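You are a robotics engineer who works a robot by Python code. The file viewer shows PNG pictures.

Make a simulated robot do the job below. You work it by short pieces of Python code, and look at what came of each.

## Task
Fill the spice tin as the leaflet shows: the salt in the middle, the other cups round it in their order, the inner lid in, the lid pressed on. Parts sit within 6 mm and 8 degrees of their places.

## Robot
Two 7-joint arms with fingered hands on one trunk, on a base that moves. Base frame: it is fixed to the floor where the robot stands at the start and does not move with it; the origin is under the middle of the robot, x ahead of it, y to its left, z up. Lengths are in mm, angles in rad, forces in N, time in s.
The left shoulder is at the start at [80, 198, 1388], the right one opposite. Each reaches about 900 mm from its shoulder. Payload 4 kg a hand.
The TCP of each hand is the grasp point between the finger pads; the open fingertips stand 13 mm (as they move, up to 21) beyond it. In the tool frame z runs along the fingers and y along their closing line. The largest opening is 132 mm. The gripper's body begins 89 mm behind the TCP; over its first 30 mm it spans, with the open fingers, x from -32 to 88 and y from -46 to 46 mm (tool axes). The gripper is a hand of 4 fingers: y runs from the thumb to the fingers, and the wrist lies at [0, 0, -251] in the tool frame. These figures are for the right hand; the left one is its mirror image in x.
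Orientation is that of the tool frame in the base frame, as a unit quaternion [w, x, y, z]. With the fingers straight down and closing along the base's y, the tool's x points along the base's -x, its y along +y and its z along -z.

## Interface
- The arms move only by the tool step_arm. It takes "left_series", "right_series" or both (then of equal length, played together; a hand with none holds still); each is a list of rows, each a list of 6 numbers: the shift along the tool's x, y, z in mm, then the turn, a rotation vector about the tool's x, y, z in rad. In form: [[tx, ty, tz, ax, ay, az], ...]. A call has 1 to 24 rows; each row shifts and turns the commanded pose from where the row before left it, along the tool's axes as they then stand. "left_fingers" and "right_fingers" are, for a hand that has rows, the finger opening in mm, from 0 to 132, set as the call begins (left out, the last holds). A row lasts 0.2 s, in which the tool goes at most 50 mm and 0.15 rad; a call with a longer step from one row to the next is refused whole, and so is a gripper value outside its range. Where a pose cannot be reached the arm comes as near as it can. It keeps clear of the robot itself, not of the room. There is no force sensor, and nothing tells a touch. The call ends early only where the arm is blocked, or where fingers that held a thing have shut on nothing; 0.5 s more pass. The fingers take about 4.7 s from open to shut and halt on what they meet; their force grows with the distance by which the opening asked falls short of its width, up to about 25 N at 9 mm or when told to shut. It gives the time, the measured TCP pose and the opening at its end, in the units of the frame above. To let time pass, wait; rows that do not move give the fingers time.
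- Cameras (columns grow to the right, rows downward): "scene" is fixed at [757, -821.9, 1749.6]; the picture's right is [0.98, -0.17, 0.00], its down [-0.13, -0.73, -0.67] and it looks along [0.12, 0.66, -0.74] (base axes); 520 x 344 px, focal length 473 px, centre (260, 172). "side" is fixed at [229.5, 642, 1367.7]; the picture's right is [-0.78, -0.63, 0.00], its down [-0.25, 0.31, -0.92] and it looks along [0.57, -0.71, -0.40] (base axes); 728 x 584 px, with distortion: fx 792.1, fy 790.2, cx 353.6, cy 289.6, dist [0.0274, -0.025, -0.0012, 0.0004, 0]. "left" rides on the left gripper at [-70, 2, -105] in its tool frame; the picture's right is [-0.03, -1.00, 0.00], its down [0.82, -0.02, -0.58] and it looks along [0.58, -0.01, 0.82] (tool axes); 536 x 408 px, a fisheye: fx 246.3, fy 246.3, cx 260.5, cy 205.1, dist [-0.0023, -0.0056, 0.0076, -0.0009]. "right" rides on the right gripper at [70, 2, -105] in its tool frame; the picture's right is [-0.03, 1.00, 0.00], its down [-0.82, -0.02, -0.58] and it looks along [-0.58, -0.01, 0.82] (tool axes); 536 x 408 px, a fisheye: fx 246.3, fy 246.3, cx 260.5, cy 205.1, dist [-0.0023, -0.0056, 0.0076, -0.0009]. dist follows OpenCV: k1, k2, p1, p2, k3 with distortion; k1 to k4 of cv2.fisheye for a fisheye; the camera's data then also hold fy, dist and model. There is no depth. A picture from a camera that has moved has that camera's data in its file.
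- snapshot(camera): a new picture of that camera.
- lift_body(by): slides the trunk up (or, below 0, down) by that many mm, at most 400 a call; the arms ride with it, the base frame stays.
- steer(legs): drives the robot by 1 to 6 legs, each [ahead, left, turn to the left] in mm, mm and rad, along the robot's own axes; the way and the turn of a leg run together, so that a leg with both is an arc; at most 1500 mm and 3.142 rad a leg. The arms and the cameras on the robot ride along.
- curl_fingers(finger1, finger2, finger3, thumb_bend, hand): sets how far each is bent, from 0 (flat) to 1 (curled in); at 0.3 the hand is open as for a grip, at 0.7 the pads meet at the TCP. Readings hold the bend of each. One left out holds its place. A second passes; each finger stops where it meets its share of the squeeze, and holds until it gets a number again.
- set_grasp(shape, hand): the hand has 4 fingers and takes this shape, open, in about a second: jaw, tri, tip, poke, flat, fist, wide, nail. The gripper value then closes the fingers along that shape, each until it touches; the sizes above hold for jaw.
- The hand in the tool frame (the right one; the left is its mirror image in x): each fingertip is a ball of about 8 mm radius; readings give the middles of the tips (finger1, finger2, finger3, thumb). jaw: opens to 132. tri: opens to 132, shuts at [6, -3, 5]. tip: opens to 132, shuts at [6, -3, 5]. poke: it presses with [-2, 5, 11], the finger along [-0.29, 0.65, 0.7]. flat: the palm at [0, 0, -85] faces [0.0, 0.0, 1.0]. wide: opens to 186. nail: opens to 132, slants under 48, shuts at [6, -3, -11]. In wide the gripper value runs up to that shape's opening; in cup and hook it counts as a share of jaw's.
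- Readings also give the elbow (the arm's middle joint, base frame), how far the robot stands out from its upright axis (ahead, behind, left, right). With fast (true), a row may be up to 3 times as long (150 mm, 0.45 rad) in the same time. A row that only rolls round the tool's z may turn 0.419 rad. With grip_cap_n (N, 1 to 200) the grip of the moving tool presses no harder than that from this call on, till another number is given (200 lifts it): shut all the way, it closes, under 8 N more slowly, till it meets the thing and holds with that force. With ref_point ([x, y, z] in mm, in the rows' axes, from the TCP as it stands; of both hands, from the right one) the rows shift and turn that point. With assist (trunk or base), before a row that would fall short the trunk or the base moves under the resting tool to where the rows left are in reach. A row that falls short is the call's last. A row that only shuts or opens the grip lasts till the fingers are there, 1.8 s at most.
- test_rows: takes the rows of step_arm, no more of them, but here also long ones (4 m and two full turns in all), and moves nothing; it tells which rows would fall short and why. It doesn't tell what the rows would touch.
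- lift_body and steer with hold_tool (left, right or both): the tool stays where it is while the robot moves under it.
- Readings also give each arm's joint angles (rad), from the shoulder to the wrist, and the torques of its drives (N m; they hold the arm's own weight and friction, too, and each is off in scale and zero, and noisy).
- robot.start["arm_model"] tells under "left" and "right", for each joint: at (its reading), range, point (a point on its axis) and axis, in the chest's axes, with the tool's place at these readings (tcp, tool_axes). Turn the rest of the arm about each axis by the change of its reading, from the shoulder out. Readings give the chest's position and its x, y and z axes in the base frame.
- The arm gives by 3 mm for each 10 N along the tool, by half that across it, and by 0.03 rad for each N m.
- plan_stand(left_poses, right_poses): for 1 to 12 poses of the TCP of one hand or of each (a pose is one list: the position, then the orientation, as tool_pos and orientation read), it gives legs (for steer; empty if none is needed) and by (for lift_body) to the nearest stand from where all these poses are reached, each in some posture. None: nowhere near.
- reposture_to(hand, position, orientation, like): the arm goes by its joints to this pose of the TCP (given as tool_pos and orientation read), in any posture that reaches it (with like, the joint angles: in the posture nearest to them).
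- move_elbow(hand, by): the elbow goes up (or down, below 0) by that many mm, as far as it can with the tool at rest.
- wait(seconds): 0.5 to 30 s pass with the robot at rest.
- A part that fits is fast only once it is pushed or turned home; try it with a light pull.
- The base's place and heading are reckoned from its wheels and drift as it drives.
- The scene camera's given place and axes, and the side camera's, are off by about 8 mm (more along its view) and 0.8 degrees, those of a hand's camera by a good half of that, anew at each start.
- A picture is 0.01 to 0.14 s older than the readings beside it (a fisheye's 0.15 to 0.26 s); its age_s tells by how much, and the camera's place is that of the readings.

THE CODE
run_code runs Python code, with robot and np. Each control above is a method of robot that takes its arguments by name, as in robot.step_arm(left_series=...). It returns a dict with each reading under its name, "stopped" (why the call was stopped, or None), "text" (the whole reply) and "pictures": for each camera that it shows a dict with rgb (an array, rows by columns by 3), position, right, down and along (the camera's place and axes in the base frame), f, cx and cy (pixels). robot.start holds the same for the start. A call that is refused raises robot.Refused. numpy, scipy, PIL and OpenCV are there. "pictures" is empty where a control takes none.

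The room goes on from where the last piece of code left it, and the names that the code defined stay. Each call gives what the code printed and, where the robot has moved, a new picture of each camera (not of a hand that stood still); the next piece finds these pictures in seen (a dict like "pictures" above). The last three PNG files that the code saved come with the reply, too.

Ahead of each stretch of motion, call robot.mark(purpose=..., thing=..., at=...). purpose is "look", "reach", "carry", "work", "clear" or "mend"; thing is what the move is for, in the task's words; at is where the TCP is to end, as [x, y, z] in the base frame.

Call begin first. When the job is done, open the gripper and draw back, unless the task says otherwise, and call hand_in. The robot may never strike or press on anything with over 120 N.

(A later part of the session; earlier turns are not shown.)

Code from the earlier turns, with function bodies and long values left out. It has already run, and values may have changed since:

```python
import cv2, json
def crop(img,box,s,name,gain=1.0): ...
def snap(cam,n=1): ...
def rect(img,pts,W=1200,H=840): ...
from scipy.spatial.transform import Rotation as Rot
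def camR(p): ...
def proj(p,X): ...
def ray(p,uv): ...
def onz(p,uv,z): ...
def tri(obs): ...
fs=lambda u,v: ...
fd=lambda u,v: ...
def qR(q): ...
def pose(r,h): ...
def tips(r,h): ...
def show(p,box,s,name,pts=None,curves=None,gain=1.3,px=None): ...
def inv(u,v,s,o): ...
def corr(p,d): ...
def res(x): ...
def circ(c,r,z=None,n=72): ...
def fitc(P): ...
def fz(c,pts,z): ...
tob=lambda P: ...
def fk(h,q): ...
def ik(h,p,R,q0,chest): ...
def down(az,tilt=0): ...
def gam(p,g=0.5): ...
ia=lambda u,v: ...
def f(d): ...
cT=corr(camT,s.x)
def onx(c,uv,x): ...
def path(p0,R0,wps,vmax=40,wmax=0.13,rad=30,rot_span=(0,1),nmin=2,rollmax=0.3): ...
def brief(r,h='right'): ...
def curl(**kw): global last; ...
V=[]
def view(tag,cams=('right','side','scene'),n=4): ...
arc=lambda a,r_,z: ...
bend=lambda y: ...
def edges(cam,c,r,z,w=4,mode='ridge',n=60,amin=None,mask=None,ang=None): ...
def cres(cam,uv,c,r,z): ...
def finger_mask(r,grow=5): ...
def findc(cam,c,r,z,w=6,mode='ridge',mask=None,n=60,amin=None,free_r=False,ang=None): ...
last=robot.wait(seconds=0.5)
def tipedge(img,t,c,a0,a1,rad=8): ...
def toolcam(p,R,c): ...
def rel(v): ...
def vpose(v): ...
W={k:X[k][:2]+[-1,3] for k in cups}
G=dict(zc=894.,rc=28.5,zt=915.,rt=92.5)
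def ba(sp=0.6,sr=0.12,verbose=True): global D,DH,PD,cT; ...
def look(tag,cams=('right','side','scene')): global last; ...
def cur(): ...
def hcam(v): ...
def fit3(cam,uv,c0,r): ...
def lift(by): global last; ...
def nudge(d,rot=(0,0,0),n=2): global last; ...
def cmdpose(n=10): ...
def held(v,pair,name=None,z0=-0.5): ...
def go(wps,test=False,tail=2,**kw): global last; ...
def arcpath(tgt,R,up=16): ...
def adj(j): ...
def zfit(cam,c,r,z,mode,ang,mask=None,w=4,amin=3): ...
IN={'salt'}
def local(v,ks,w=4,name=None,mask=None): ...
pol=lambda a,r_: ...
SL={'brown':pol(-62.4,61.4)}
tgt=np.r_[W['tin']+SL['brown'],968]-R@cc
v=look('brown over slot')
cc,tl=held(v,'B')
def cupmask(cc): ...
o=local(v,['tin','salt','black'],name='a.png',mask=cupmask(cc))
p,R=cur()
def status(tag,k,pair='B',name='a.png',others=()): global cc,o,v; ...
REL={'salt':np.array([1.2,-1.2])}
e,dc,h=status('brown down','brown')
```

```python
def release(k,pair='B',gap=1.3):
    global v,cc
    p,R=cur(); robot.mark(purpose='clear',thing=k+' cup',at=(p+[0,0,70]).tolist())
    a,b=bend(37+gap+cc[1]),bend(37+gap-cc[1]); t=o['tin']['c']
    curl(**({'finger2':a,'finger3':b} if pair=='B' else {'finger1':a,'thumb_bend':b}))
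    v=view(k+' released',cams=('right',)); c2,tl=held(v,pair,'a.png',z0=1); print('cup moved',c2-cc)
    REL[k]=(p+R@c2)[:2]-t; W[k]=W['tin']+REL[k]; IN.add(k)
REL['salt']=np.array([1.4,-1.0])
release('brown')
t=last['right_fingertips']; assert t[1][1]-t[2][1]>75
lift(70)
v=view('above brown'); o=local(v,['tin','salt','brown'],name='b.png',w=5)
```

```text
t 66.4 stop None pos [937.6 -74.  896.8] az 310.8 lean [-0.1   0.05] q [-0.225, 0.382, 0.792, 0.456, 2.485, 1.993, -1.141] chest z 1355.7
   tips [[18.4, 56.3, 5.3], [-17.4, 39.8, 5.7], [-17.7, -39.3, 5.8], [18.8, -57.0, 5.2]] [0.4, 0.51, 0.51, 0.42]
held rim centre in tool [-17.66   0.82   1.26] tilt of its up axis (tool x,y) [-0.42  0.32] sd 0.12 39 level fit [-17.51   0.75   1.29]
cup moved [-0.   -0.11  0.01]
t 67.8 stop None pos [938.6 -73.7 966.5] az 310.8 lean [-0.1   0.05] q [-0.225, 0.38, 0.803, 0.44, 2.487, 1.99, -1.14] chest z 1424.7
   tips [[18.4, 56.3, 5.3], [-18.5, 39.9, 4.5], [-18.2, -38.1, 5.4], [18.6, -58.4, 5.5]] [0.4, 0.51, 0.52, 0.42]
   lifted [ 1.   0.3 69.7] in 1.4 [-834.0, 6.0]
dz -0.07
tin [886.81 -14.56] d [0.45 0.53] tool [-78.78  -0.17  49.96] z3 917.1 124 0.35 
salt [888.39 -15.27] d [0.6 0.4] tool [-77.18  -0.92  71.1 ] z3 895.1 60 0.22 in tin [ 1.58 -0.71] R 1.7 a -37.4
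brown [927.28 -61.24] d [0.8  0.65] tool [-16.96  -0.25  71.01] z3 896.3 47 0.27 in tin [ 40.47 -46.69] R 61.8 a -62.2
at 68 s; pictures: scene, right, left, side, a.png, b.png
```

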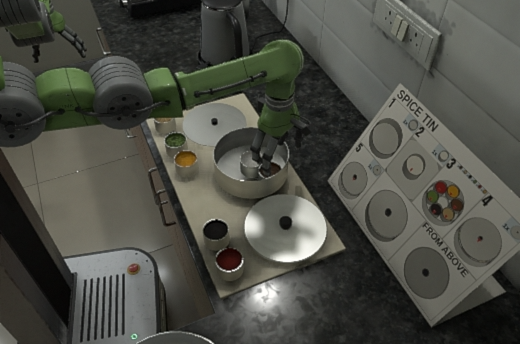

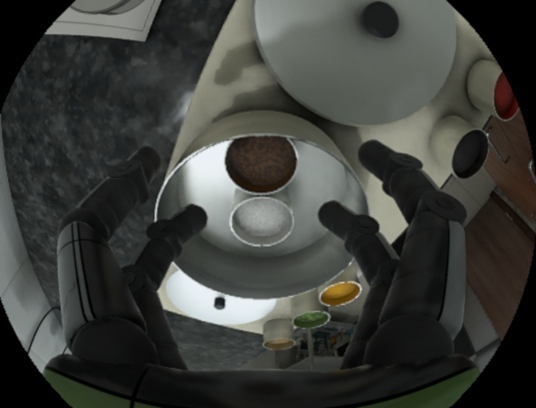

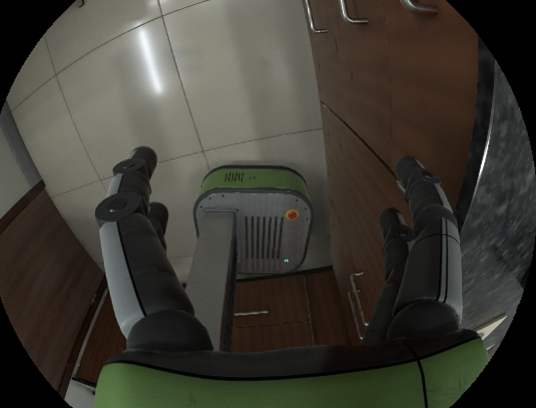

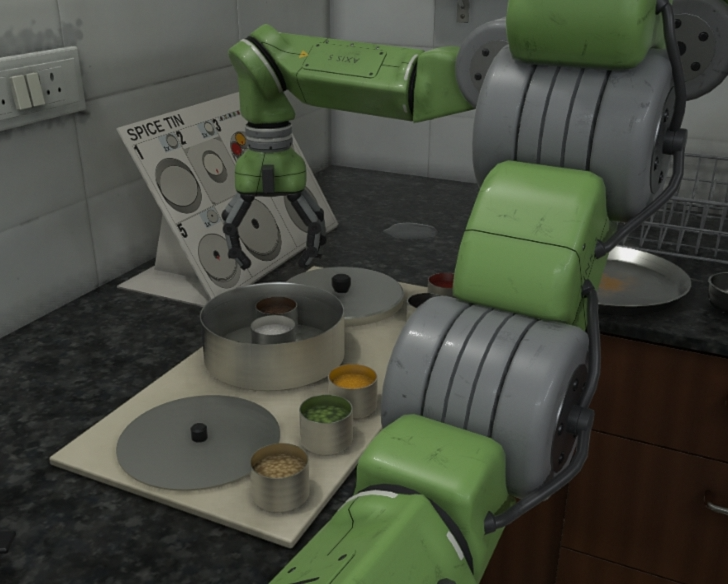

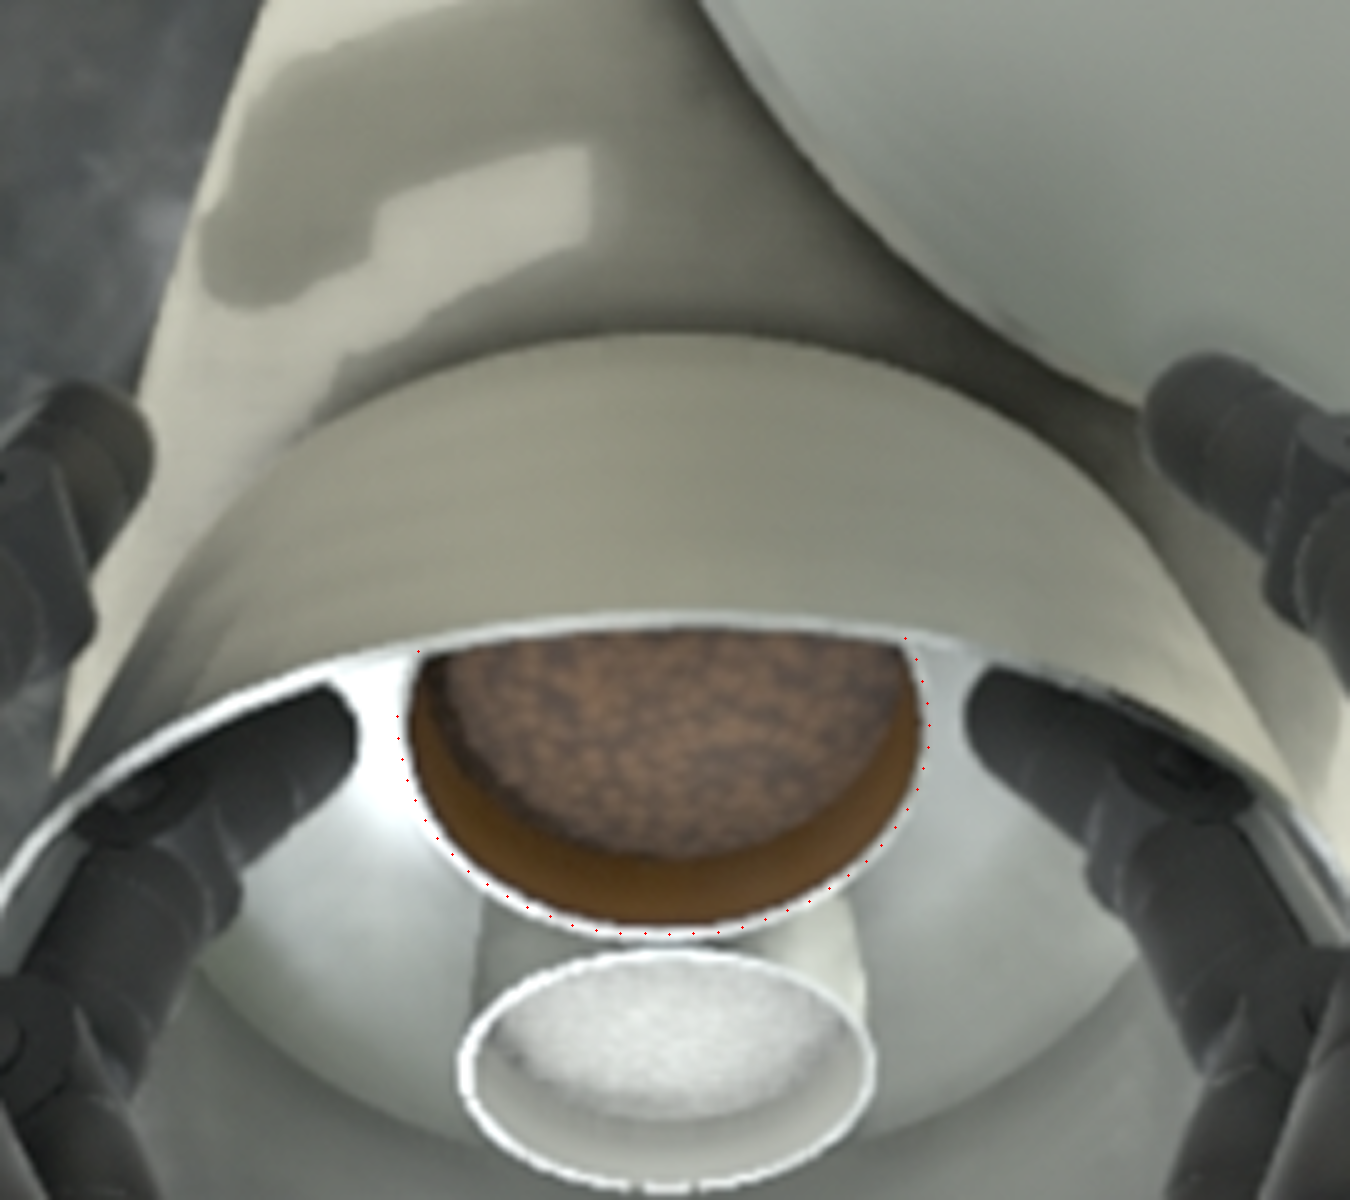

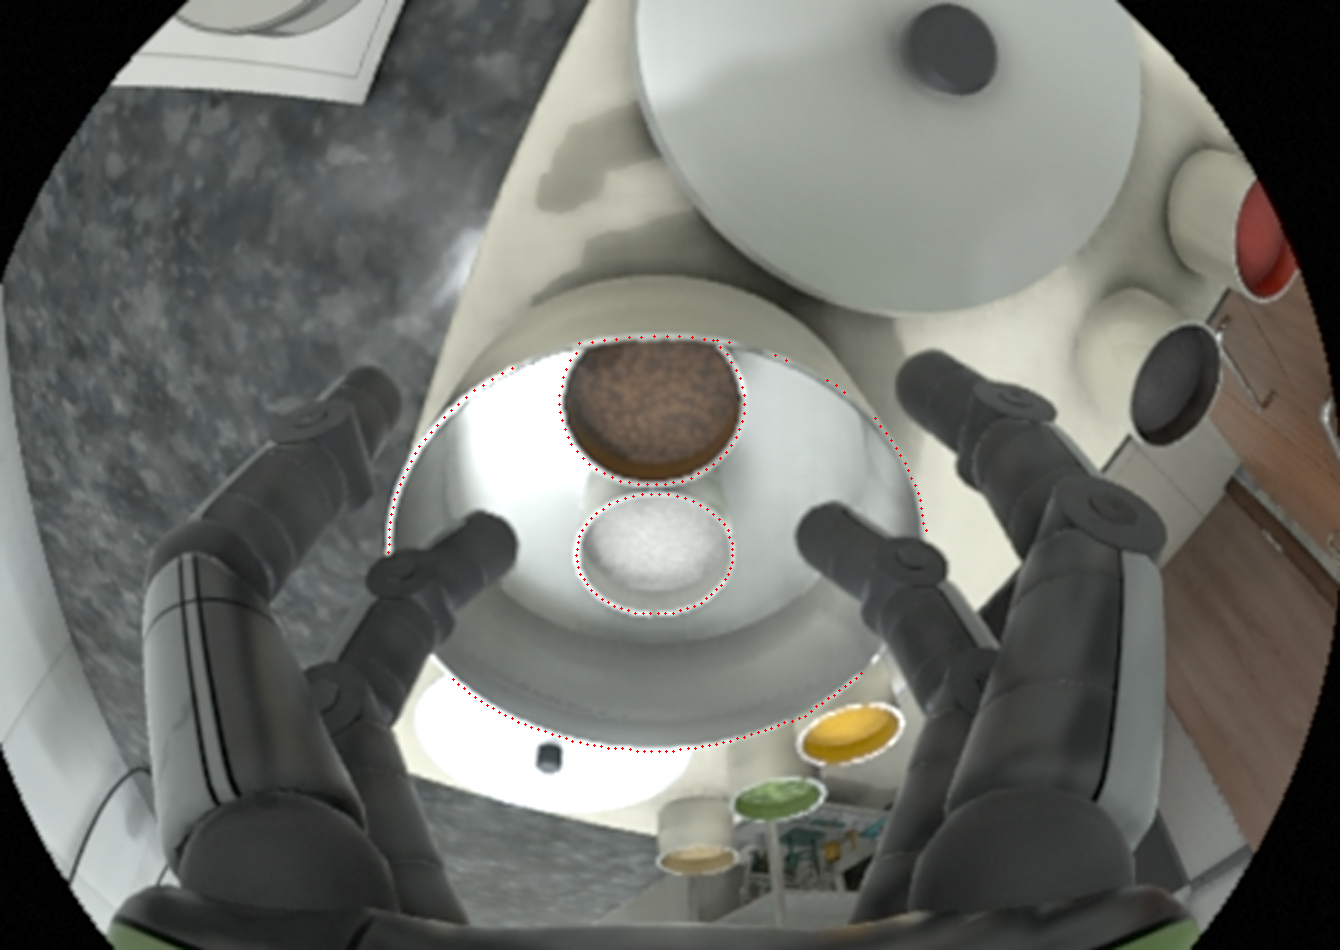

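```python
REL['brown']=np.array([40.3,-46.7]); REL['salt']=np.array([1.5,-0.9])
def fingerpts(x,y):
    sg=np.sign(y); y=abs(y)
    ch=np.array([[x,sg*y,5],[x,sg*np.interp(y,[5.6,33.5,44.4,74],[21.7,44.5,52.5,67]),np.interp(y,[5.6,44.4,74],[-12.4,-18,-20])],[x,sg*np.interp(y,[5.6,30,44.4,74],[35.8,50,55,55.5]),-50]])
    P=[];r_=[]
    for u in np.linspace(0,1,13): P.append(ch[0]*(1-u)+ch[1]*u); r_.append(8.3)
    P.append(ch[1]); r_.append(10.5)
    for u in np.linspace(0,1,10): P.append(ch[1]*(1-u)+ch[2]*u); r_.append(9)
    return np.array(P),np.array(r_)
def clear(c,az,pair,yp,yi,others,zrim=896,dz=1):
    "c and others relative to the tin's middle; gives the least gaps of pinch and spare fingers to cups and wall"
    R=down(az); x=18 if pair=='A' else -18; p=np.r_[c,zrim]-R@np.array([x,0,dz]); out=[]
    for xx,yy in ((x,yp),(-x,yi)):
        gc=gw=99
        for sg in (1,-1):
            P,r_=fingerpts(xx,sg*yy); P=p+P@R.T
            gw=min(gw,(np.hypot(np.maximum(abs(np.linalg.norm(P[:,:2],axis=1)-92.75)-0.75,0),np.maximum(P[:,2]-917.2,0))-r_).min())
            for q in others: gc=min(gc,(np.hypot(np.maximum(np.linalg.norm(P[:,:2]-q,axis=1)-29,0),np.maximum(P[:,2]-(896 if np.linalg.norm(q)<90 else 893),0))-r_).min())
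        out+=[gc,gw]
    return np.array(out)
SL.update(tan=pol(-121.1,61),black=pol(180,60),green=pol(121.1,60),red=pol(62.4,60.2),yellow=pol(0,62))
order=['brown','tan','black','green','red','yellow']
for i,k in enumerate(order[1:],1):
    oth=[REL['salt'],REL['brown']]+[SL[j] for j in order[1:i]]+[W[j]-W['tin'] for j in order[i+1:]]; a0=np.degrees(np.arctan2(*SL[k][::-1]))
    for da in ((0,-4,-8,-12) if k!='yellow' else (-2,0,2)): print(k,da,clear(SL[k],a0+da,'B',38.5,57,oth),clear(SL[k],a0+da,'B',33.6,66,oth))
```

```text
tan 0 [-5.63  3.77 27.88  9.36] [-3.74  5.95 28.98 11.71]
tan -4 [-3.02  1.18 31.65  7.09] [-1.53  3.48 32.95  9.32]
tan -8 [-0.32 -1.32 35.33  4.69] [ 0.8   1.1  36.84  6.79]
tan -12 [ 2.45 -3.72 38.94  2.15] [ 3.22 -1.19 40.65  4.13]
black 0 [-6.34  4.56 16.79  8.51] [-4.43  6.76 15.79 10.87]
black -4 [-3.71  1.98 20.41  6.26] [-2.25  4.3  20.47  8.5 ]
black -8 [-1.   -0.5  24.35  3.87] [ 0.09  1.93 25.34  6.  ]
black -12 [ 1.76 -2.89 28.55  1.36] [ 2.51 -0.35 30.38  3.36]
green 0 [-6.18  4.56 15.4   8.51] [-4.38  6.76  9.84 10.87]
green -4 [-3.53  1.98 14.53  6.26] [-2.17  4.3   7.9   8.5 ]
green -8 [-0.8  -0.5  14.4   3.87] [0.19 1.93 6.85 6.  ]
green -12 [ 1.97 -2.89 15.03  1.36] [ 2.63 -0.35  6.79  3.36]
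red 0 [-6.2   4.4  27.98  8.68] [-4.41  6.59 29.27 11.04]
red -4 [-3.54  1.82 31.69  6.42] [-2.19  4.14 33.17  8.66]
red -8 [-0.81 -0.67 35.31  4.03] [ 0.16  1.76 36.98  6.16]
red -12 [ 1.96 -3.06 38.85  1.52] [ 2.6  -0.52 40.72  3.52]
yellow -2 [-2.36  1.67 30.12  9.09] [-0.27  3.89 30.81 11.36]
yellow 0 [-1.09  2.99 32.07 10.22] [ 0.82  5.14 32.88 12.55]
yellow 2 [-2.13  1.67 30.97  9.09] [-0.19  3.89 31.81 11.36]
at 68 s; pictures: none, as the robot has not moved
```

```python
TILT=-6
def pinchpt(pair): return np.array([18 if pair=='A' else -18,0,5.])
def clear(c,az,pair,yp,yi,others,tilt=0,d=4.5,off=0):
    R=down(az,tilt); x=pinchpt(pair)[0]; p=np.r_[c+off*c/np.linalg.norm(c),896-d]-R@pinchpt(pair); out=[]
    for xx,yy in ((x,yp),(-x,yi)):
        gc=gw=99
        for sg in (1,-1):
            P,r_=fingerpts(xx,sg*yy); P=p+P@R.T
            gw=min(gw,(np.hypot(np.maximum(abs(np.linalg.norm(P[:,:2],axis=1)-92.75)-0.75,0),np.maximum(P[:,2]-917.2,0))-r_).min())
            for q in others: gc=min(gc,(np.hypot(np.maximum(np.linalg.norm(P[:,:2]-q,axis=1)-29,0),np.maximum(P[:,2]-(896 if np.linalg.norm(q)<90 else 893),0))-r_).min())
        out+=[gc,gw]
    return np.array(out)
a0=np.degrees(np.arctan2(*SL['tan'][::-1]))
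for da in (-8,-9,-10,-11): print(da,[clear(SL['tan'],a0+da,'B',yp,70,[REL['salt'],REL['brown']],TILT) for yp in (33.6,38.5)])
def held(v,pair,name=None,z0=None):
    "rim centre in the tool frame, tilt in the base frame"
    global off
    p,R=vpose(v); c=toolcam(np.zeros(3),R,cT); c['rgb']=v['right']['rgb']; c0=R@pinchpt(pair)+[0,0,4.5]
    o=findc(c,c0,G['rc'],c0[2],w=7,free_r=True,amin=8); q,tl,sd_=fit3(c,o['uv'],np.r_[o['c'],c0[2]],G['rc'])
    off=(q-R@pinchpt(pair))@down(np.degrees(np.arctan2(R[1,0],R[0,0])))
    print('rim centre from the pinch (level x,y,down)',off,'tilt',tl,'sd %.2f'%sd_,len(o['uv']))
    if name: show(gam(c,0.7),(130,70,400,310),5,name,px=o['uv'],gain=1.15)
    return q@R,tl
def cupmask(cc):
    R=pose(last,'right')[1]; q=R@cc; P=np.r_[circ(q,31),circ(q,31,q[2]-41)]@R; m=np.zeros((408,536),np.uint8); cv2.fillConvexPoly(m,cv2.convexHull(proj(cT,P).astype(np.int32)),1); return m
def status(tag,k,pair='B',name='a.png',others=()):
    global v,cc,o
    v=look(tag); cc,tl=held(v,pair); o=local(v,['tin']+sorted(IN)+list(others),name=name,mask=cupmask(cc),w=3); p,R=cur(); pc=cmdpose(20)[0]
    top=p+R@cc; bot=top-40*np.r_[np.tan(np.radians(tl)),1]; t=o['tin']['c']
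    rel=bot[:2]-t; print('top-slot',top[:2]-t-SL[k],'bottom-slot',rel-SL[k],'cmd-meas',pc-p,'above seat %.1f'%(top[2]-(o['tin']['z']-21.1)),'wall gap %.1f'%(63-np.linalg.norm(rel)),'gaps',{j:round(float(np.linalg.norm(rel-REL[j])-58),1) for j in IN if np.linalg.norm(rel-REL[j])<80})
    return rel-SL[k],pc-p,top[2]-(o['tin']['z']-21.1)
def hover(k,az,pair,tilt,others=(),**kw):
    global v,o
    R=down(az,tilt); tgt=np.r_[W[k],964.5]-R@pinchpt(pair)
    robot.mark(purpose='reach',thing=k+' cup',at=(tgt-[0,0,76]).tolist())
    go([(tgt,R)],**{'vmax':30,'wmax':0.14,**kw})
    v=look('over '+k); o=local(v,[k]+list(others),name='a.png'); p,R=cur(); pc=cmdpose(20)[0]
    e=np.r_[o[k]['c'],o[k]['z']]-(p+R@pinchpt(pair)); print('cup from pinch',e@down(az),'cmd-meas',(pc-p)@down(az)); return e,pc-p
robot.mark(purpose='reach',thing='tan cup',at=[670,174,895])
curl(finger2=bend(44),finger3=bend(44),finger1=bend(69),thumb_bend=bend(69))
e,dc=hover('tan',250,'B',TILT,['green','tin'])
```

```text
-8 [array([ 0.12,  2.77, 37.16,  5.6 ]), array([-0.97,  0.35, 37.16,  5.6 ])]
-9 [array([ 0.71,  2.17, 38.12,  4.93]), array([-0.28, -0.27, 38.12,  4.93])]
-10 [array([ 1.31,  1.58, 39.08,  4.26]), array([ 0.42, -0.9 , 39.08,  4.26])]
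-11 [array([ 1.92,  0.99, 40.04,  3.58]), array([ 1.12, -1.51, 40.04,  3.58])]
t 69.1 stop None pos [938.6 -73.9 966.8] az 310.8 lean [-0.1   0.05] q [-0.225, 0.38, 0.805, 0.44, 2.487, 1.99, -1.14] chest z 1424.7
   tips [[18.6, 68.8, 5.2], [-18.7, 43.5, 5.7], [-18.7, -43.3, 4.8], [18.6, -71.0, 5.0]] [0.33, 0.48, 0.48, 0.34]
t 73.1 stop None pos [671.7 172.  970.6] az 250.3 lean [-1.79 -5.61] q [-0.97, 0.061, 0.897, 0.834, 2.187, 2.419, 0.386] chest z 1424.1
   tips [[18.6, 68.8, 5.2], [-18.7, 43.5, 5.7], [-18.7, -43.3, 4.8], [19.1, -69.6, 4.9]] [0.33, 0.48, 0.48, 0.35]
   rows 18 err [-2.32  0.36 -0.75]
dz 0.07
tan [679.86 188.55] d [-0.1   0.58] tool [-26.19  -1.45  75.71] z3 892.9 59 0.17 
green [705.27  89.25] d [0.18 0.28] tool [ 58.32 -58.75  84.63] z3 893.2 60 0.12 
tin [886.48 -15.  ] d [0.12 0.08] tool [  97.81 -264.55   65.2 ] z3 916.5 52 0.2 
cup from pinch [-0.92 -1.71 71.17] cmd-meas [ 0.13 -1.42  0.13]
at 74 s; pictures: scene, right, side, a.png
```

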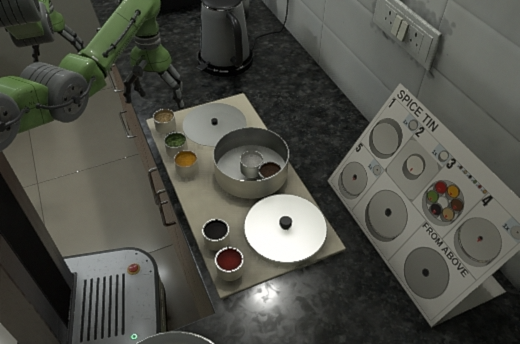

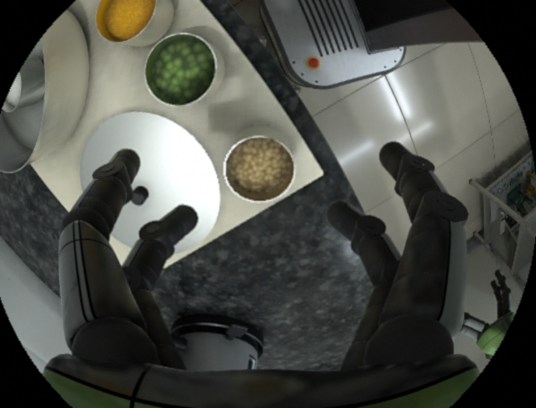

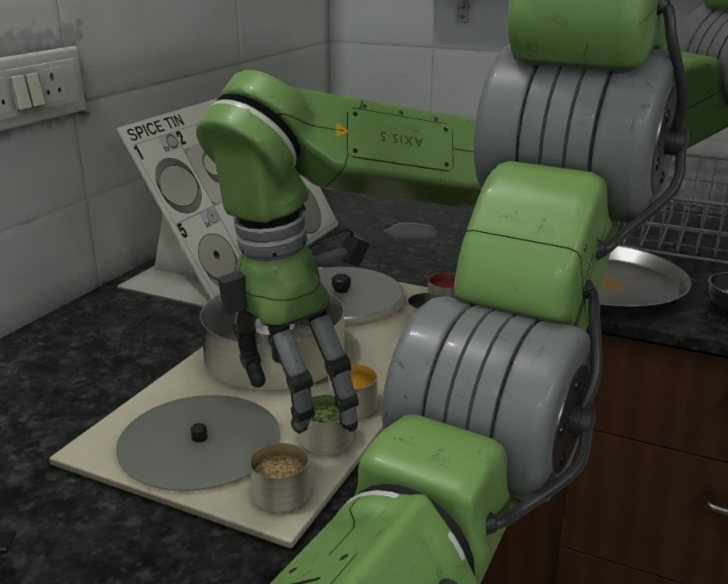

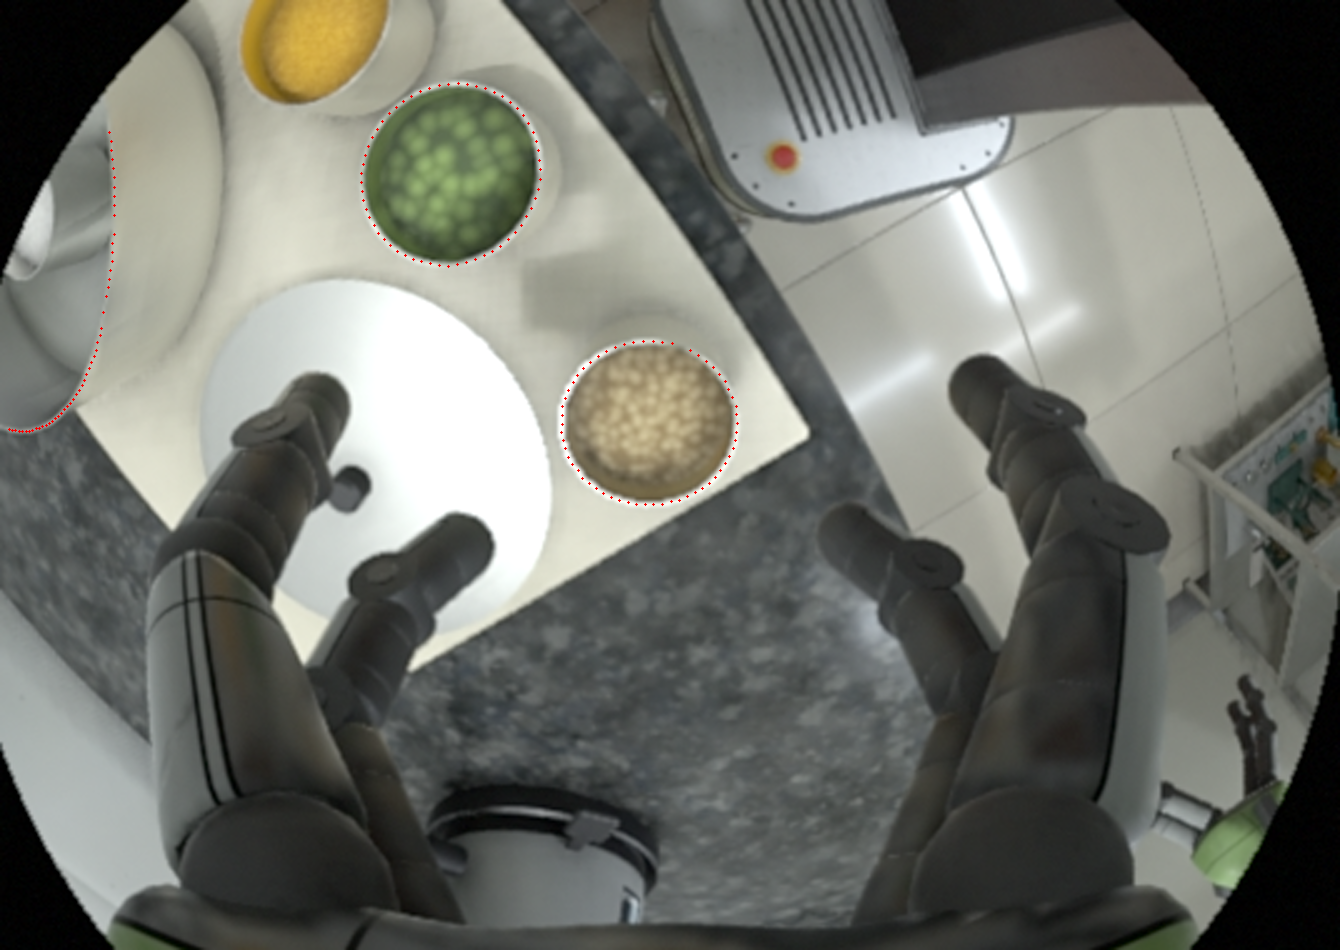

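```python
def pick(k,pair,e,dc,d=4.2,lim=1.8):
    global v,cc
    lift(e[2]-d-dc[2])
    v=look('at '+k,cams=('right',)); cc,tl=held(v,pair)
    assert abs(off[0])<lim and abs(off[1])<4 and -7<off[2]<-2.8, 'not on the pinch line'
    grip(k,pair)
def grip(k,pair):
    global v,cc
    curl(**({'finger2':0.58,'finger3':0.58} if pair=='B' else {'finger1':0.58,'thumb_bend':0.58}))
    v=view(k+' gripped',cams=('right',)); cc,_=held(v,pair); t=last['right_fingertips']; i,j=(1,2) if pair=='B' else (0,3)
    assert 62<t[i][1]-t[j][1]<72
def carry(k,pair,az,tilt,shift=(0,0),wps=None,**kw):
    global v,cc
    R=down(az,tilt); robot.mark(purpose='carry',thing=k+' cup',at=(np.r_[W['tin']+SL[k],896]-R@cc).tolist())
    lift(min(77,last['trunk travel left (down, up)'][1]-3))
    v=view(k+' lifted',cams=('right',)); cc,tl=held(v,pair); assert np.abs(tl).max()<3 and off[2]<-1
    tgt=np.r_[W['tin']+SL[k]+shift,968]-R@cc
    go(arcpath(tgt,R),**{'vmax':22,'wmax':0.12,**kw})
    return status(k+' over slot',k,pair)
pick('tan','B',e,dc)
e,dc,h=carry('tan','B',13.1-121.1-9.5,TILT,shift=pol(-211,0.5))
```

```text
t 75.1 stop None pos [671.9 171.5 897.8] az 250.3 lean [-1.79 -5.61] q [-0.97, 0.058, 0.906, 0.824, 2.194, 2.409, 0.393] chest z 1351.6
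   tips [[18.6, 68.8, 5.2], [-18.7, 43.5, 5.7], [-18.7, -43.3, 4.8], [19.1, -69.6, 4.9]] [0.33, 0.48, 0.48, 0.35]
   lifted [  0.1  -0.6 -72.8] in 1.5 [-759.0, 81.0]
rim centre from the pinch (level x,y,down) [-1.53 -1.32 -3.48] tilt [-0.26 -0.13] sd 0.08 60
t 76.8 stop None pos [671.9 171.5 897.7] az 250.3 lean [-1.63 -5.63] q [-0.97, 0.058, 0.904, 0.824, 2.194, 2.409, 0.394] chest z 1351.6
   tips [[18.6, 68.8, 5.2], [-18.0, 33.4, 5.7], [-18.9, -33.0, 6.5], [19.8, -72.3, 4.5]] [0.33, 0.55, 0.55, 0.35]
rim centre from the pinch (level x,y,down) [-1.39  0.27 -3.48] tilt [-0.24  0.06] sd 0.11 56
t 78.3 stop None pos [672.6 170.3 972.9] az 250.3 lean [-1.79 -5.61] q [-0.97, 0.056, 0.916, 0.813, 2.196, 2.407, 0.394] chest z 1426.2
   tips [[18.6, 68.8, 5.2], [-18.0, 33.4, 5.7], [-18.9, -33.0, 6.5], [19.8, -72.3, 4.5]] [0.33, 0.55, 0.55, 0.34]
   lifted [ 0.7 -1.2 75.2] in 1.5 [-836.0, 4.0]
rim centre from the pinch (level x,y,down) [-1.3   0.3  -3.44] tilt [0.13 0.13] sd 0.09 52
t 82.6 stop None pos [861.  -90.6 970.9] az 242.8 lean [-2.71 -5.67] q [-0.276, 0.051, 0.965, 0.742, 2.208, 2.313, -0.115] chest z 1426.1
   tips [[18.6, 68.8, 5.2], [-18.0, 33.4, 5.7], [-18.9, -33.0, 6.5], [19.8, -72.3, 4.5]] [0.33, 0.55, 0.55, 0.34]
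   rows 21 err [ 2.34 -0.95 -0.52]
rim centre from the pinch (level x,y,down) [-1.37  0.25 -3.4 ] tilt [0.52 0.43] sd 0.10 57
salt not found
dz -0.77
tin [886.96 -15.93] d [ 0.6  -0.84] tool [-83.72  10.86  46.37] z3 916.4 121 0.41 
brown [927.39 -62.7 ] d [ 0.91 -0.81] tool [-63.   -46.38  70.09] z3 895.3 18 0.1 in tin [ 40.43 -46.77] R 61.8 a -62.3
top-slot [1.04 0.34] bottom-slot [0.67 0.05] cmd-meas [-1.56  0.88  0.23] above seat 72.8 wall gap 2.2 gaps {'salt': 2.4, 'brown': 1.6}
at 83 s; pictures: scene, right, side, a.png
```

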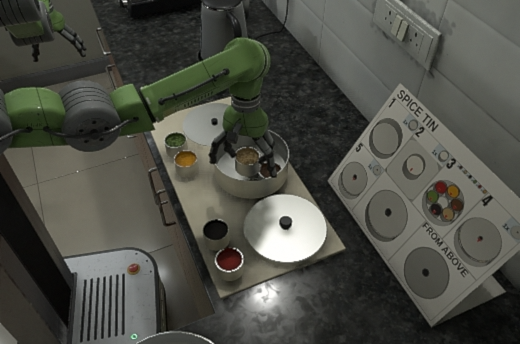

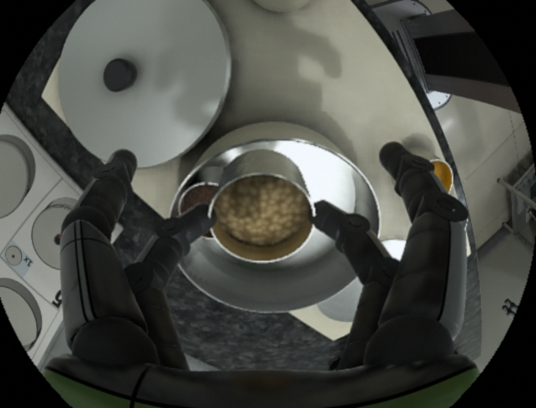

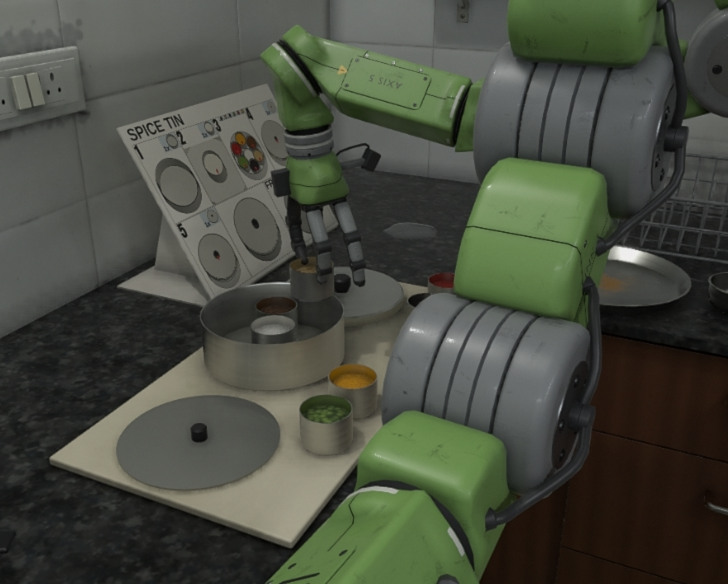

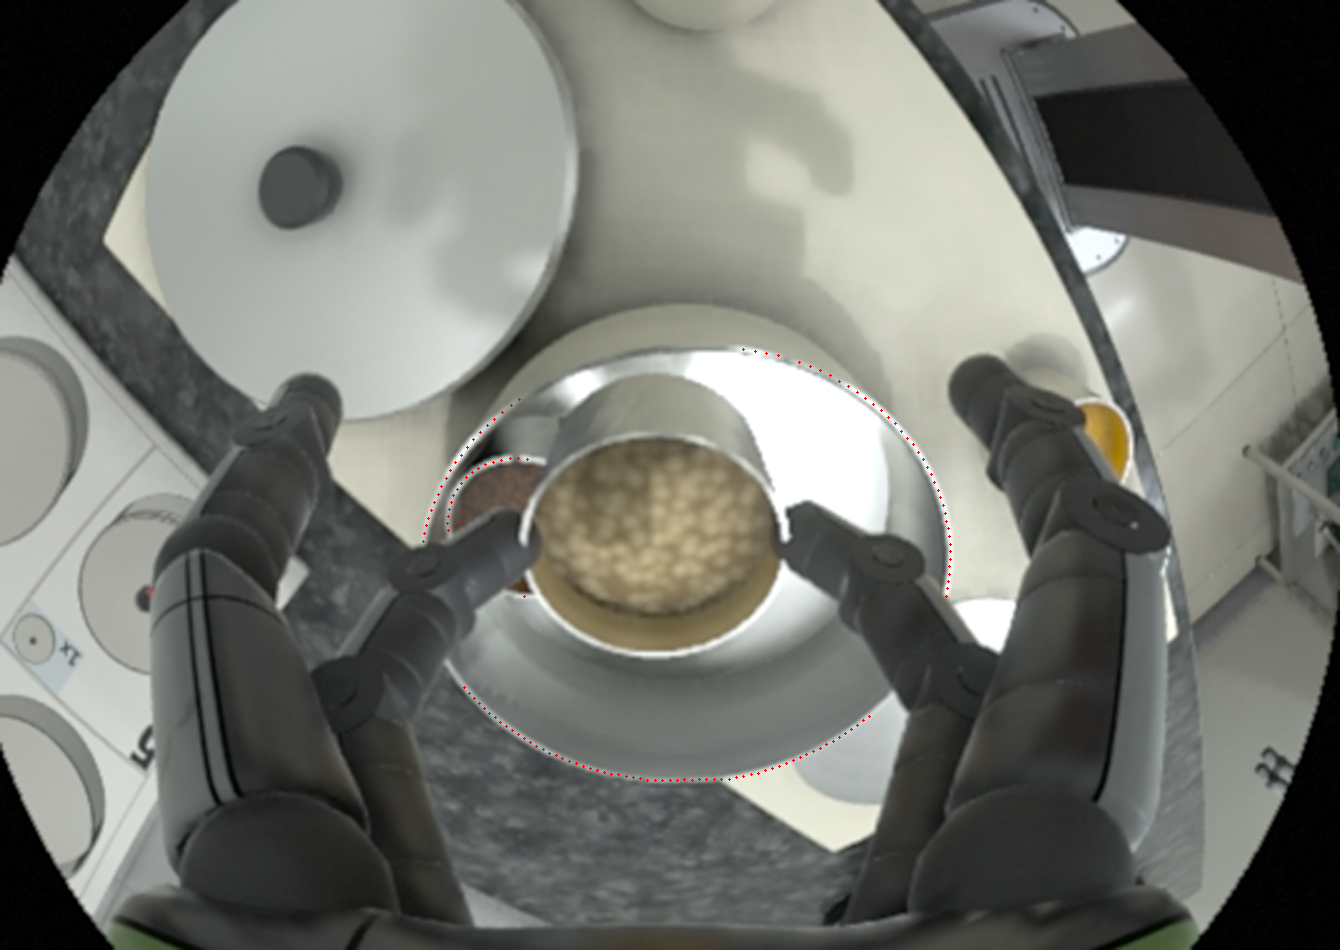

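```python
def trim(d,daz=0):
    "shift the commanded pose by d (base x,y) and turn it about the held thing"
    p,R=pose(last,'right'); Q=Rot.from_euler('z',np.radians(daz)).as_matrix(); q=R@cc
    nudge(np.r_[d,0]+q-Q@q,rot=[0,0,np.radians(daz)],n=1)
trim([0.4,-0.6],1.8)
lift(-(h+dc[2]-45))
e,dc,h=status('tan half down','tan')
```

```text
t 83.6 stop None pos [860.6 -91.7 973.5] az 244.4 lean [-2.46 -5.33] q [-0.272, 0.045, 0.972, 0.744, 2.215, 2.311, -0.143] chest z 1426.1
   tips [[18.6, 68.8, 5.2], [-18.0, 33.4, 5.7], [-18.9, -33.0, 6.5], [19.8, -72.3, 4.5]] [0.33, 0.55, 0.55, 0.34]
   nudged [-0.3 -1.2  2.6] of [ 0.93 -0.85  0.  ]
t 84.6 stop None pos [860.5 -91.1 945.7] az 244.4 lean [-2.46 -5.33] q [-0.271, 0.042, 0.984, 0.728, 2.225, 2.295, -0.133] chest z 1399.9
   tips [[18.6, 68.8, 5.2], [-18.0, 33.4, 5.7], [-18.9, -33.0, 6.5], [19.8, -72.3, 4.5]] [0.33, 0.55, 0.55, 0.34]
   lifted [ -0.1   0.6 -27.8] in 1.0 [-808.0, 32.0]
rim centre from the pinch (level x,y,down) [-1.37  0.23 -3.38] tilt [0.38 0.1 ] sd 0.09 57
dz 0.16
tin [885.97 -15.14] d [-0.4  -0.05] tool [-81.77  10.05  19.91] z3 917.3 108 0.28 
brown [926.71 -61.8 ] d [0.24 0.09] tool [-59.54 -46.83  43.47] z3 897.3 23 0.23 in tin [ 40.74 -46.66] R 61.9 a -62.0
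salt [887.37 -15.8 ] d [-0.42 -0.13] tool [-83.95   8.5   40.93] z3 898.3 28 0.24 in tin [ 1.4  -0.66] R 1.5 a -38.4
top-slot [ 1.61 -0.82] bottom-slot [ 1.35 -0.88] cmd-meas [ 0.34  0.36 -0.88] above seat 45.9 wall gap 1.6 gaps {'salt': 3.0, 'brown': 1.1}
at 85 s; pictures: scene, right, left, side, a.png
```

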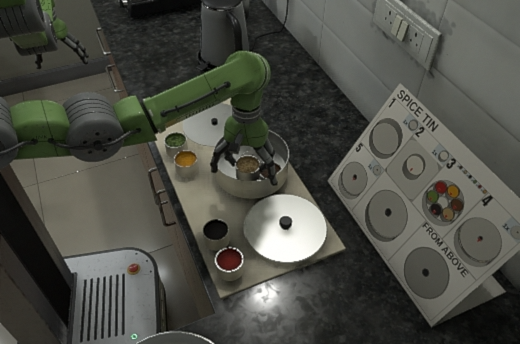

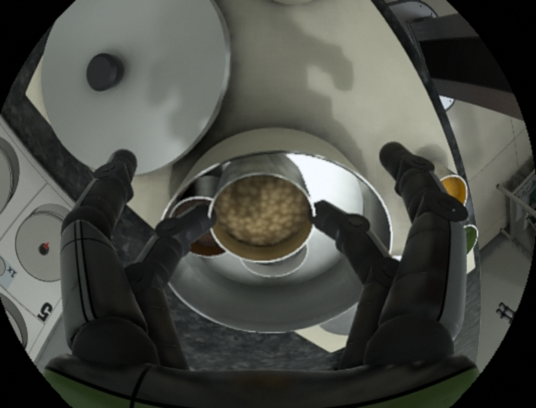

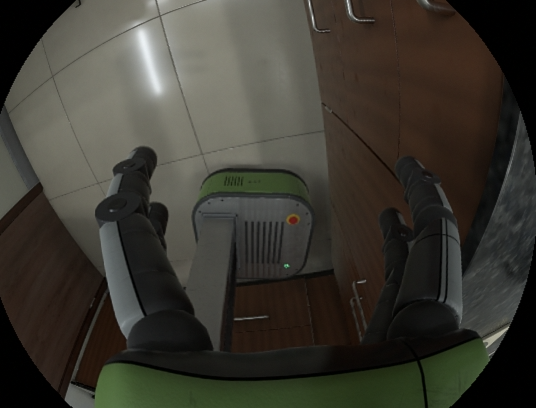

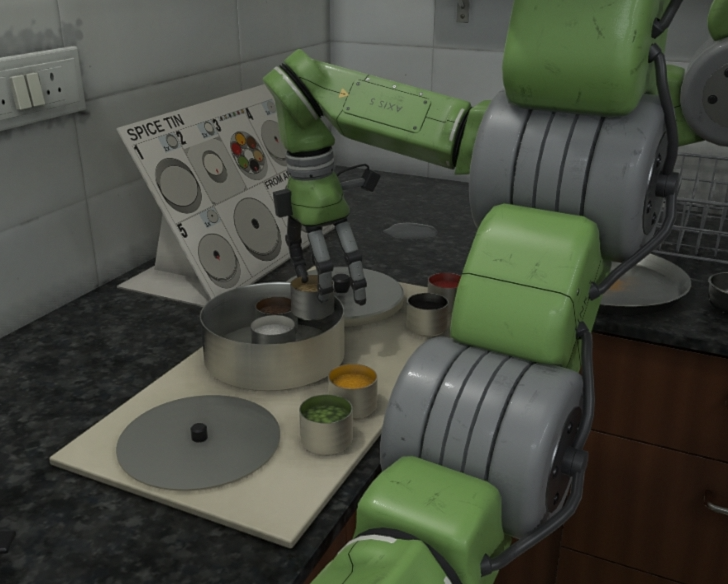

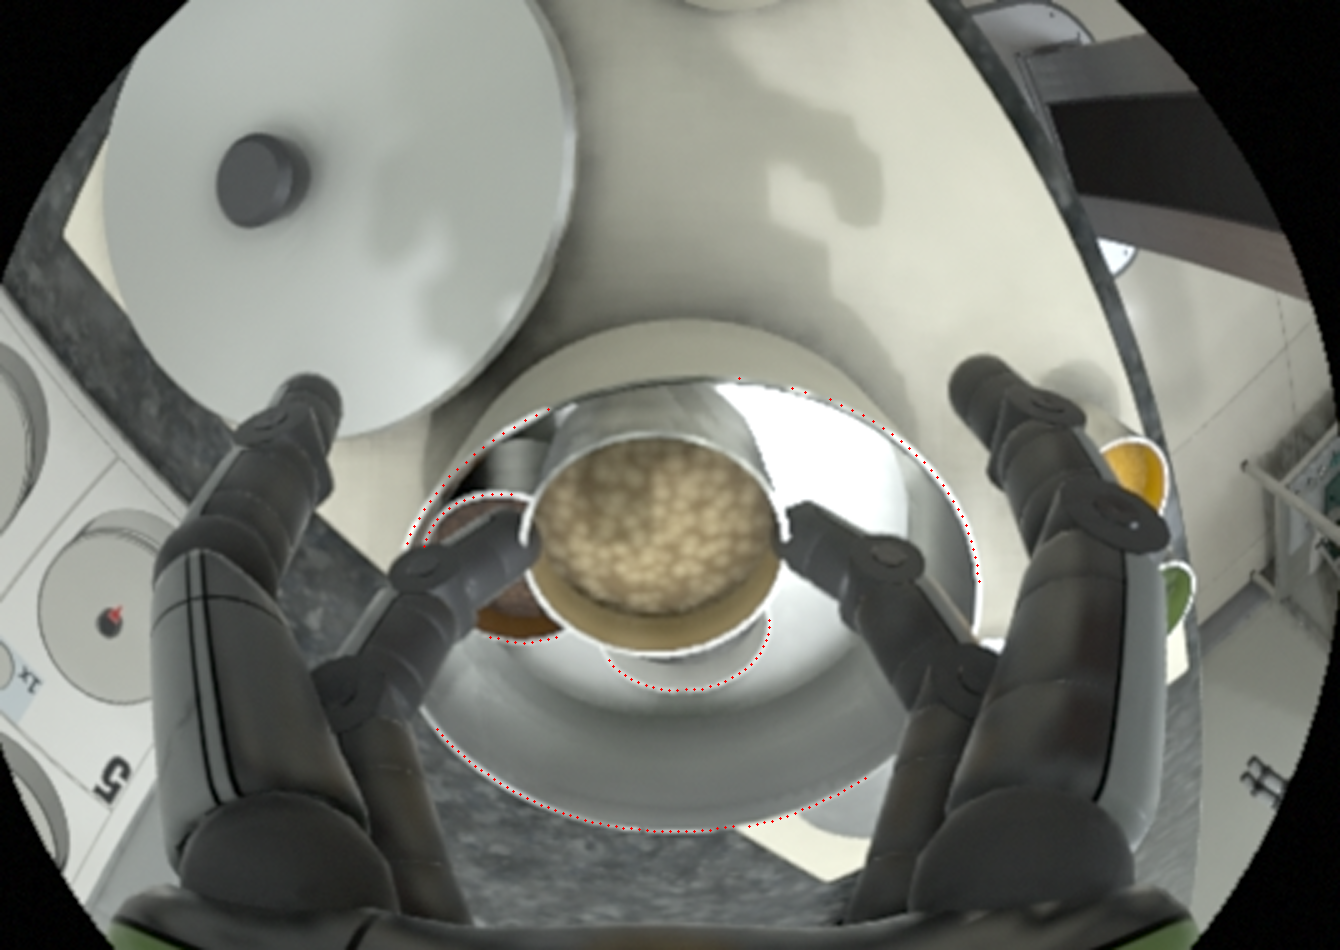

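```python
trim([-1.9,0.7])
v=look('w',cams=('right',)); 
o=local(v,['tin','salt','brown'],mask=cupmask(cc),w=3); p,R=cur(); rel=(p+R@cc)[:2]-o['tin']['c']; print(rel-SL['tan'])
assert np.linalg.norm(rel-REL['brown'])>58.9 and np.linalg.norm(rel-REL['salt'])>58.9
h=(p+R@cc)[2]-(o['tin']['z']-21.1); dc=cmdpose(20)[0]-p; print(h,dc)
lift(-(h+dc[2]))
e,dc,h=status('tan down','tan')
```

```text
t 86.0 stop None pos [859.5 -90.9 944.1] az 244.4 lean [-2.46 -5.33] q [-0.274, 0.035, 0.986, 0.733, 2.225, 2.295, -0.131] chest z 1399.9
   tips [[18.6, 68.8, 5.2], [-18.0, 33.4, 5.7], [-18.9, -33.0, 6.5], [19.8, -72.3, 4.5]] [0.33, 0.55, 0.55, 0.34]
   nudged [-1.3  0.  -1.3] of [-1.9  0.7  0. ]
dz -0.79
tin [886.9  -14.88] d [0.53 0.21] tool [-82.03   8.19  19.51] z3 916.3 113 0.48 
salt [888.46 -15.37] d [0.67 0.3 ] tool [-84.43   6.57  40.51] z3 896.6 29 0.14 in tin [ 1.56 -0.49] R 1.6 a -30.5
brown [927.39 -61.64] d [0.91 0.25] tool [-59.69 -48.55  43.05] z3 895.9 24 0.14 in tin [ 40.49 -46.76] R 61.9 a -62.2
[-0.3  -0.27]
45.46448722123182 [-0.57  0.26  0.54]
t 87.7 stop None pos [859.  -90.6 898.4] az 244.4 lean [-2.46 -5.33] q [-0.274, 0.035, 0.986, 0.737, 2.22, 2.304, -0.136] chest z 1352.9
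   tips [[18.6, 68.8, 5.2], [-18.0, 33.4, 5.7], [-18.9, -33.0, 6.5], [19.8, -72.3, 4.5]] [0.33, 0.55, 0.55, 0.34]
   lifted [ -0.4   0.2 -45.6] in 1.2 [-762.0, 78.0]
Traceback (most recent call last):
  File "code53", line 8, in <module>
    e,dc,h=status('tan down','tan')
           ~~~~~~^^^^^^^^^^^^^^^^^^
  File "code50", line 29, in status
    v=look(tag); cc,tl=held(v,pair); o=local(v,['tin']+sorted(IN)+list(others),name=name,mask=cupmask(cc),w=3); p,R=cur(); pc=cmdpose(20)[0]
                       ~~~~^^^^^^^^
  File "code50", line 19, in held
    p,R=vpose(v); c=toolcam(np.zeros(3),R,cT); c['rgb']=v['right']['rgb']; c0=R@pinchpt(pair)+[0,0,4.5]
        ~~~~~^^^
  File "code23", line 31, in vpose
    rs=[rel(u) for u in V]; t=np.mean([a for a,b in rs],0); M=Rot.from_matrix([b for a,b in rs]).mean().as_matrix()
        ~~~^^^
TypeError: 'numpy.ndarray' object is not callable
at 88 s; pictures: scene, right, left, side
```

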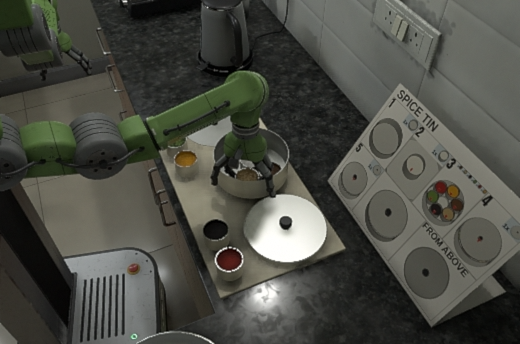

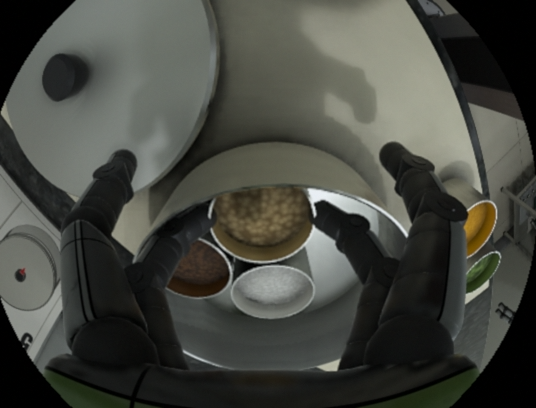

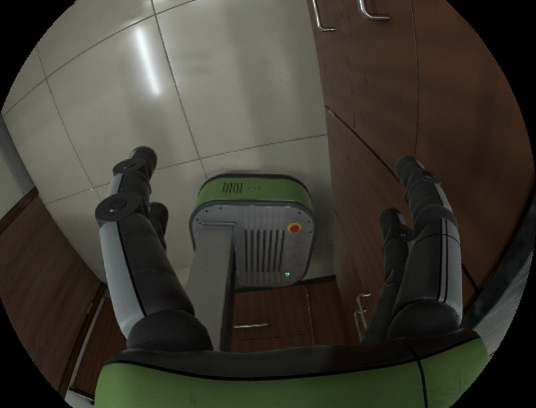

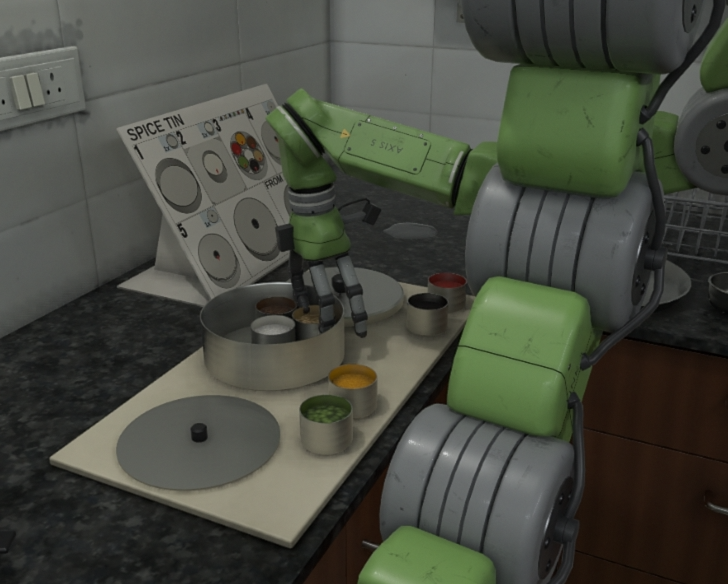

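```python
def _camrel(v):
    p,R=pose(v['r'],'right'); return (v['right']['position']-p)@R, camR(v['right'])@R
_rs=[_camrel(u) for u in V]; _CT=np.mean([a for a,b in _rs],0); _CM=Rot.from_matrix([b for a,b in _rs]).mean().as_matrix(); print(_CT,np.std([a for a,b in _rs],0))
def vpose(v):
    p,R=pose(v['r'],'right'); R2=camR(v['right']).T@_CM; Rm=Rot.from_matrix([R,R2]).mean().as_matrix()
    return (p+v['right']['position']-Rm@_CT)/2,Rm
def status(tag,k,pair='B',name='a.png',others=(),fresh=True):
    global v,cc,o
    v=look(tag) if fresh else view(tag); cc,tl=held(v,pair); o=local(v,['tin']+sorted(IN)+list(others),name=name,mask=cupmask(cc),w=3); p,R=cur(); pc=cmdpose(20)[0]
    top=p+R@cc; bot=top-40*np.r_[np.tan(np.radians(tl)),1]; t=o['tin']['c']
    rel=bot[:2]-t; print('top-slot',top[:2]-t-SL[k],'bottom-slot',rel-SL[k],'cmd-meas',pc-p,'above seat %.1f'%(top[2]-(o['tin']['z']-21.1)),'wall gap %.1f'%(63-np.linalg.norm(rel)),'gaps',{j:round(float(np.linalg.norm(rel-REL[j])-58),1) for j in IN if np.linalg.norm(rel-REL[j])<80})
    return rel-SL[k],pc-p,top[2]-(o['tin']['z']-21.1)
e,dc,h=status('tan down','tan',fresh=False)
```

```text
[  69.79    2.21 -105.23] [0.78 0.8  0.99]
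rim centre from the pinch (level x,y,down) [-1.59  0.38 -3.63] tilt [0.45 0.64] sd 0.11 40
dz -0.87
tin [886.22 -15.11] d [-0.14 -0.02] tool [-77.44   8.18 -25.44] z3 916.0 19 0.4 
brown [926.89 -61.88] d [0.41 0.01] tool [-55.13 -48.67  -1.81] z3 896.2 30 0.14 in tin [ 40.67 -46.77] R 62.0 a -62.1
salt [887.91 -15.9 ] d [ 0.12 -0.23] tool [-79.62   6.35  -4.42] z3 895.1 59 0.31 in tin [ 1.68 -0.79] R 1.9 a -38.3
top-slot [-0.29 -0.08] bottom-slot [-0.6  -0.53] cmd-meas [ 0.37  0.51 -0.61] above seat 0.6 wall gap 1.3 gaps {'salt': 3.3, 'brown': 2.9}
at 88 s; pictures: scene, side, a.png
```

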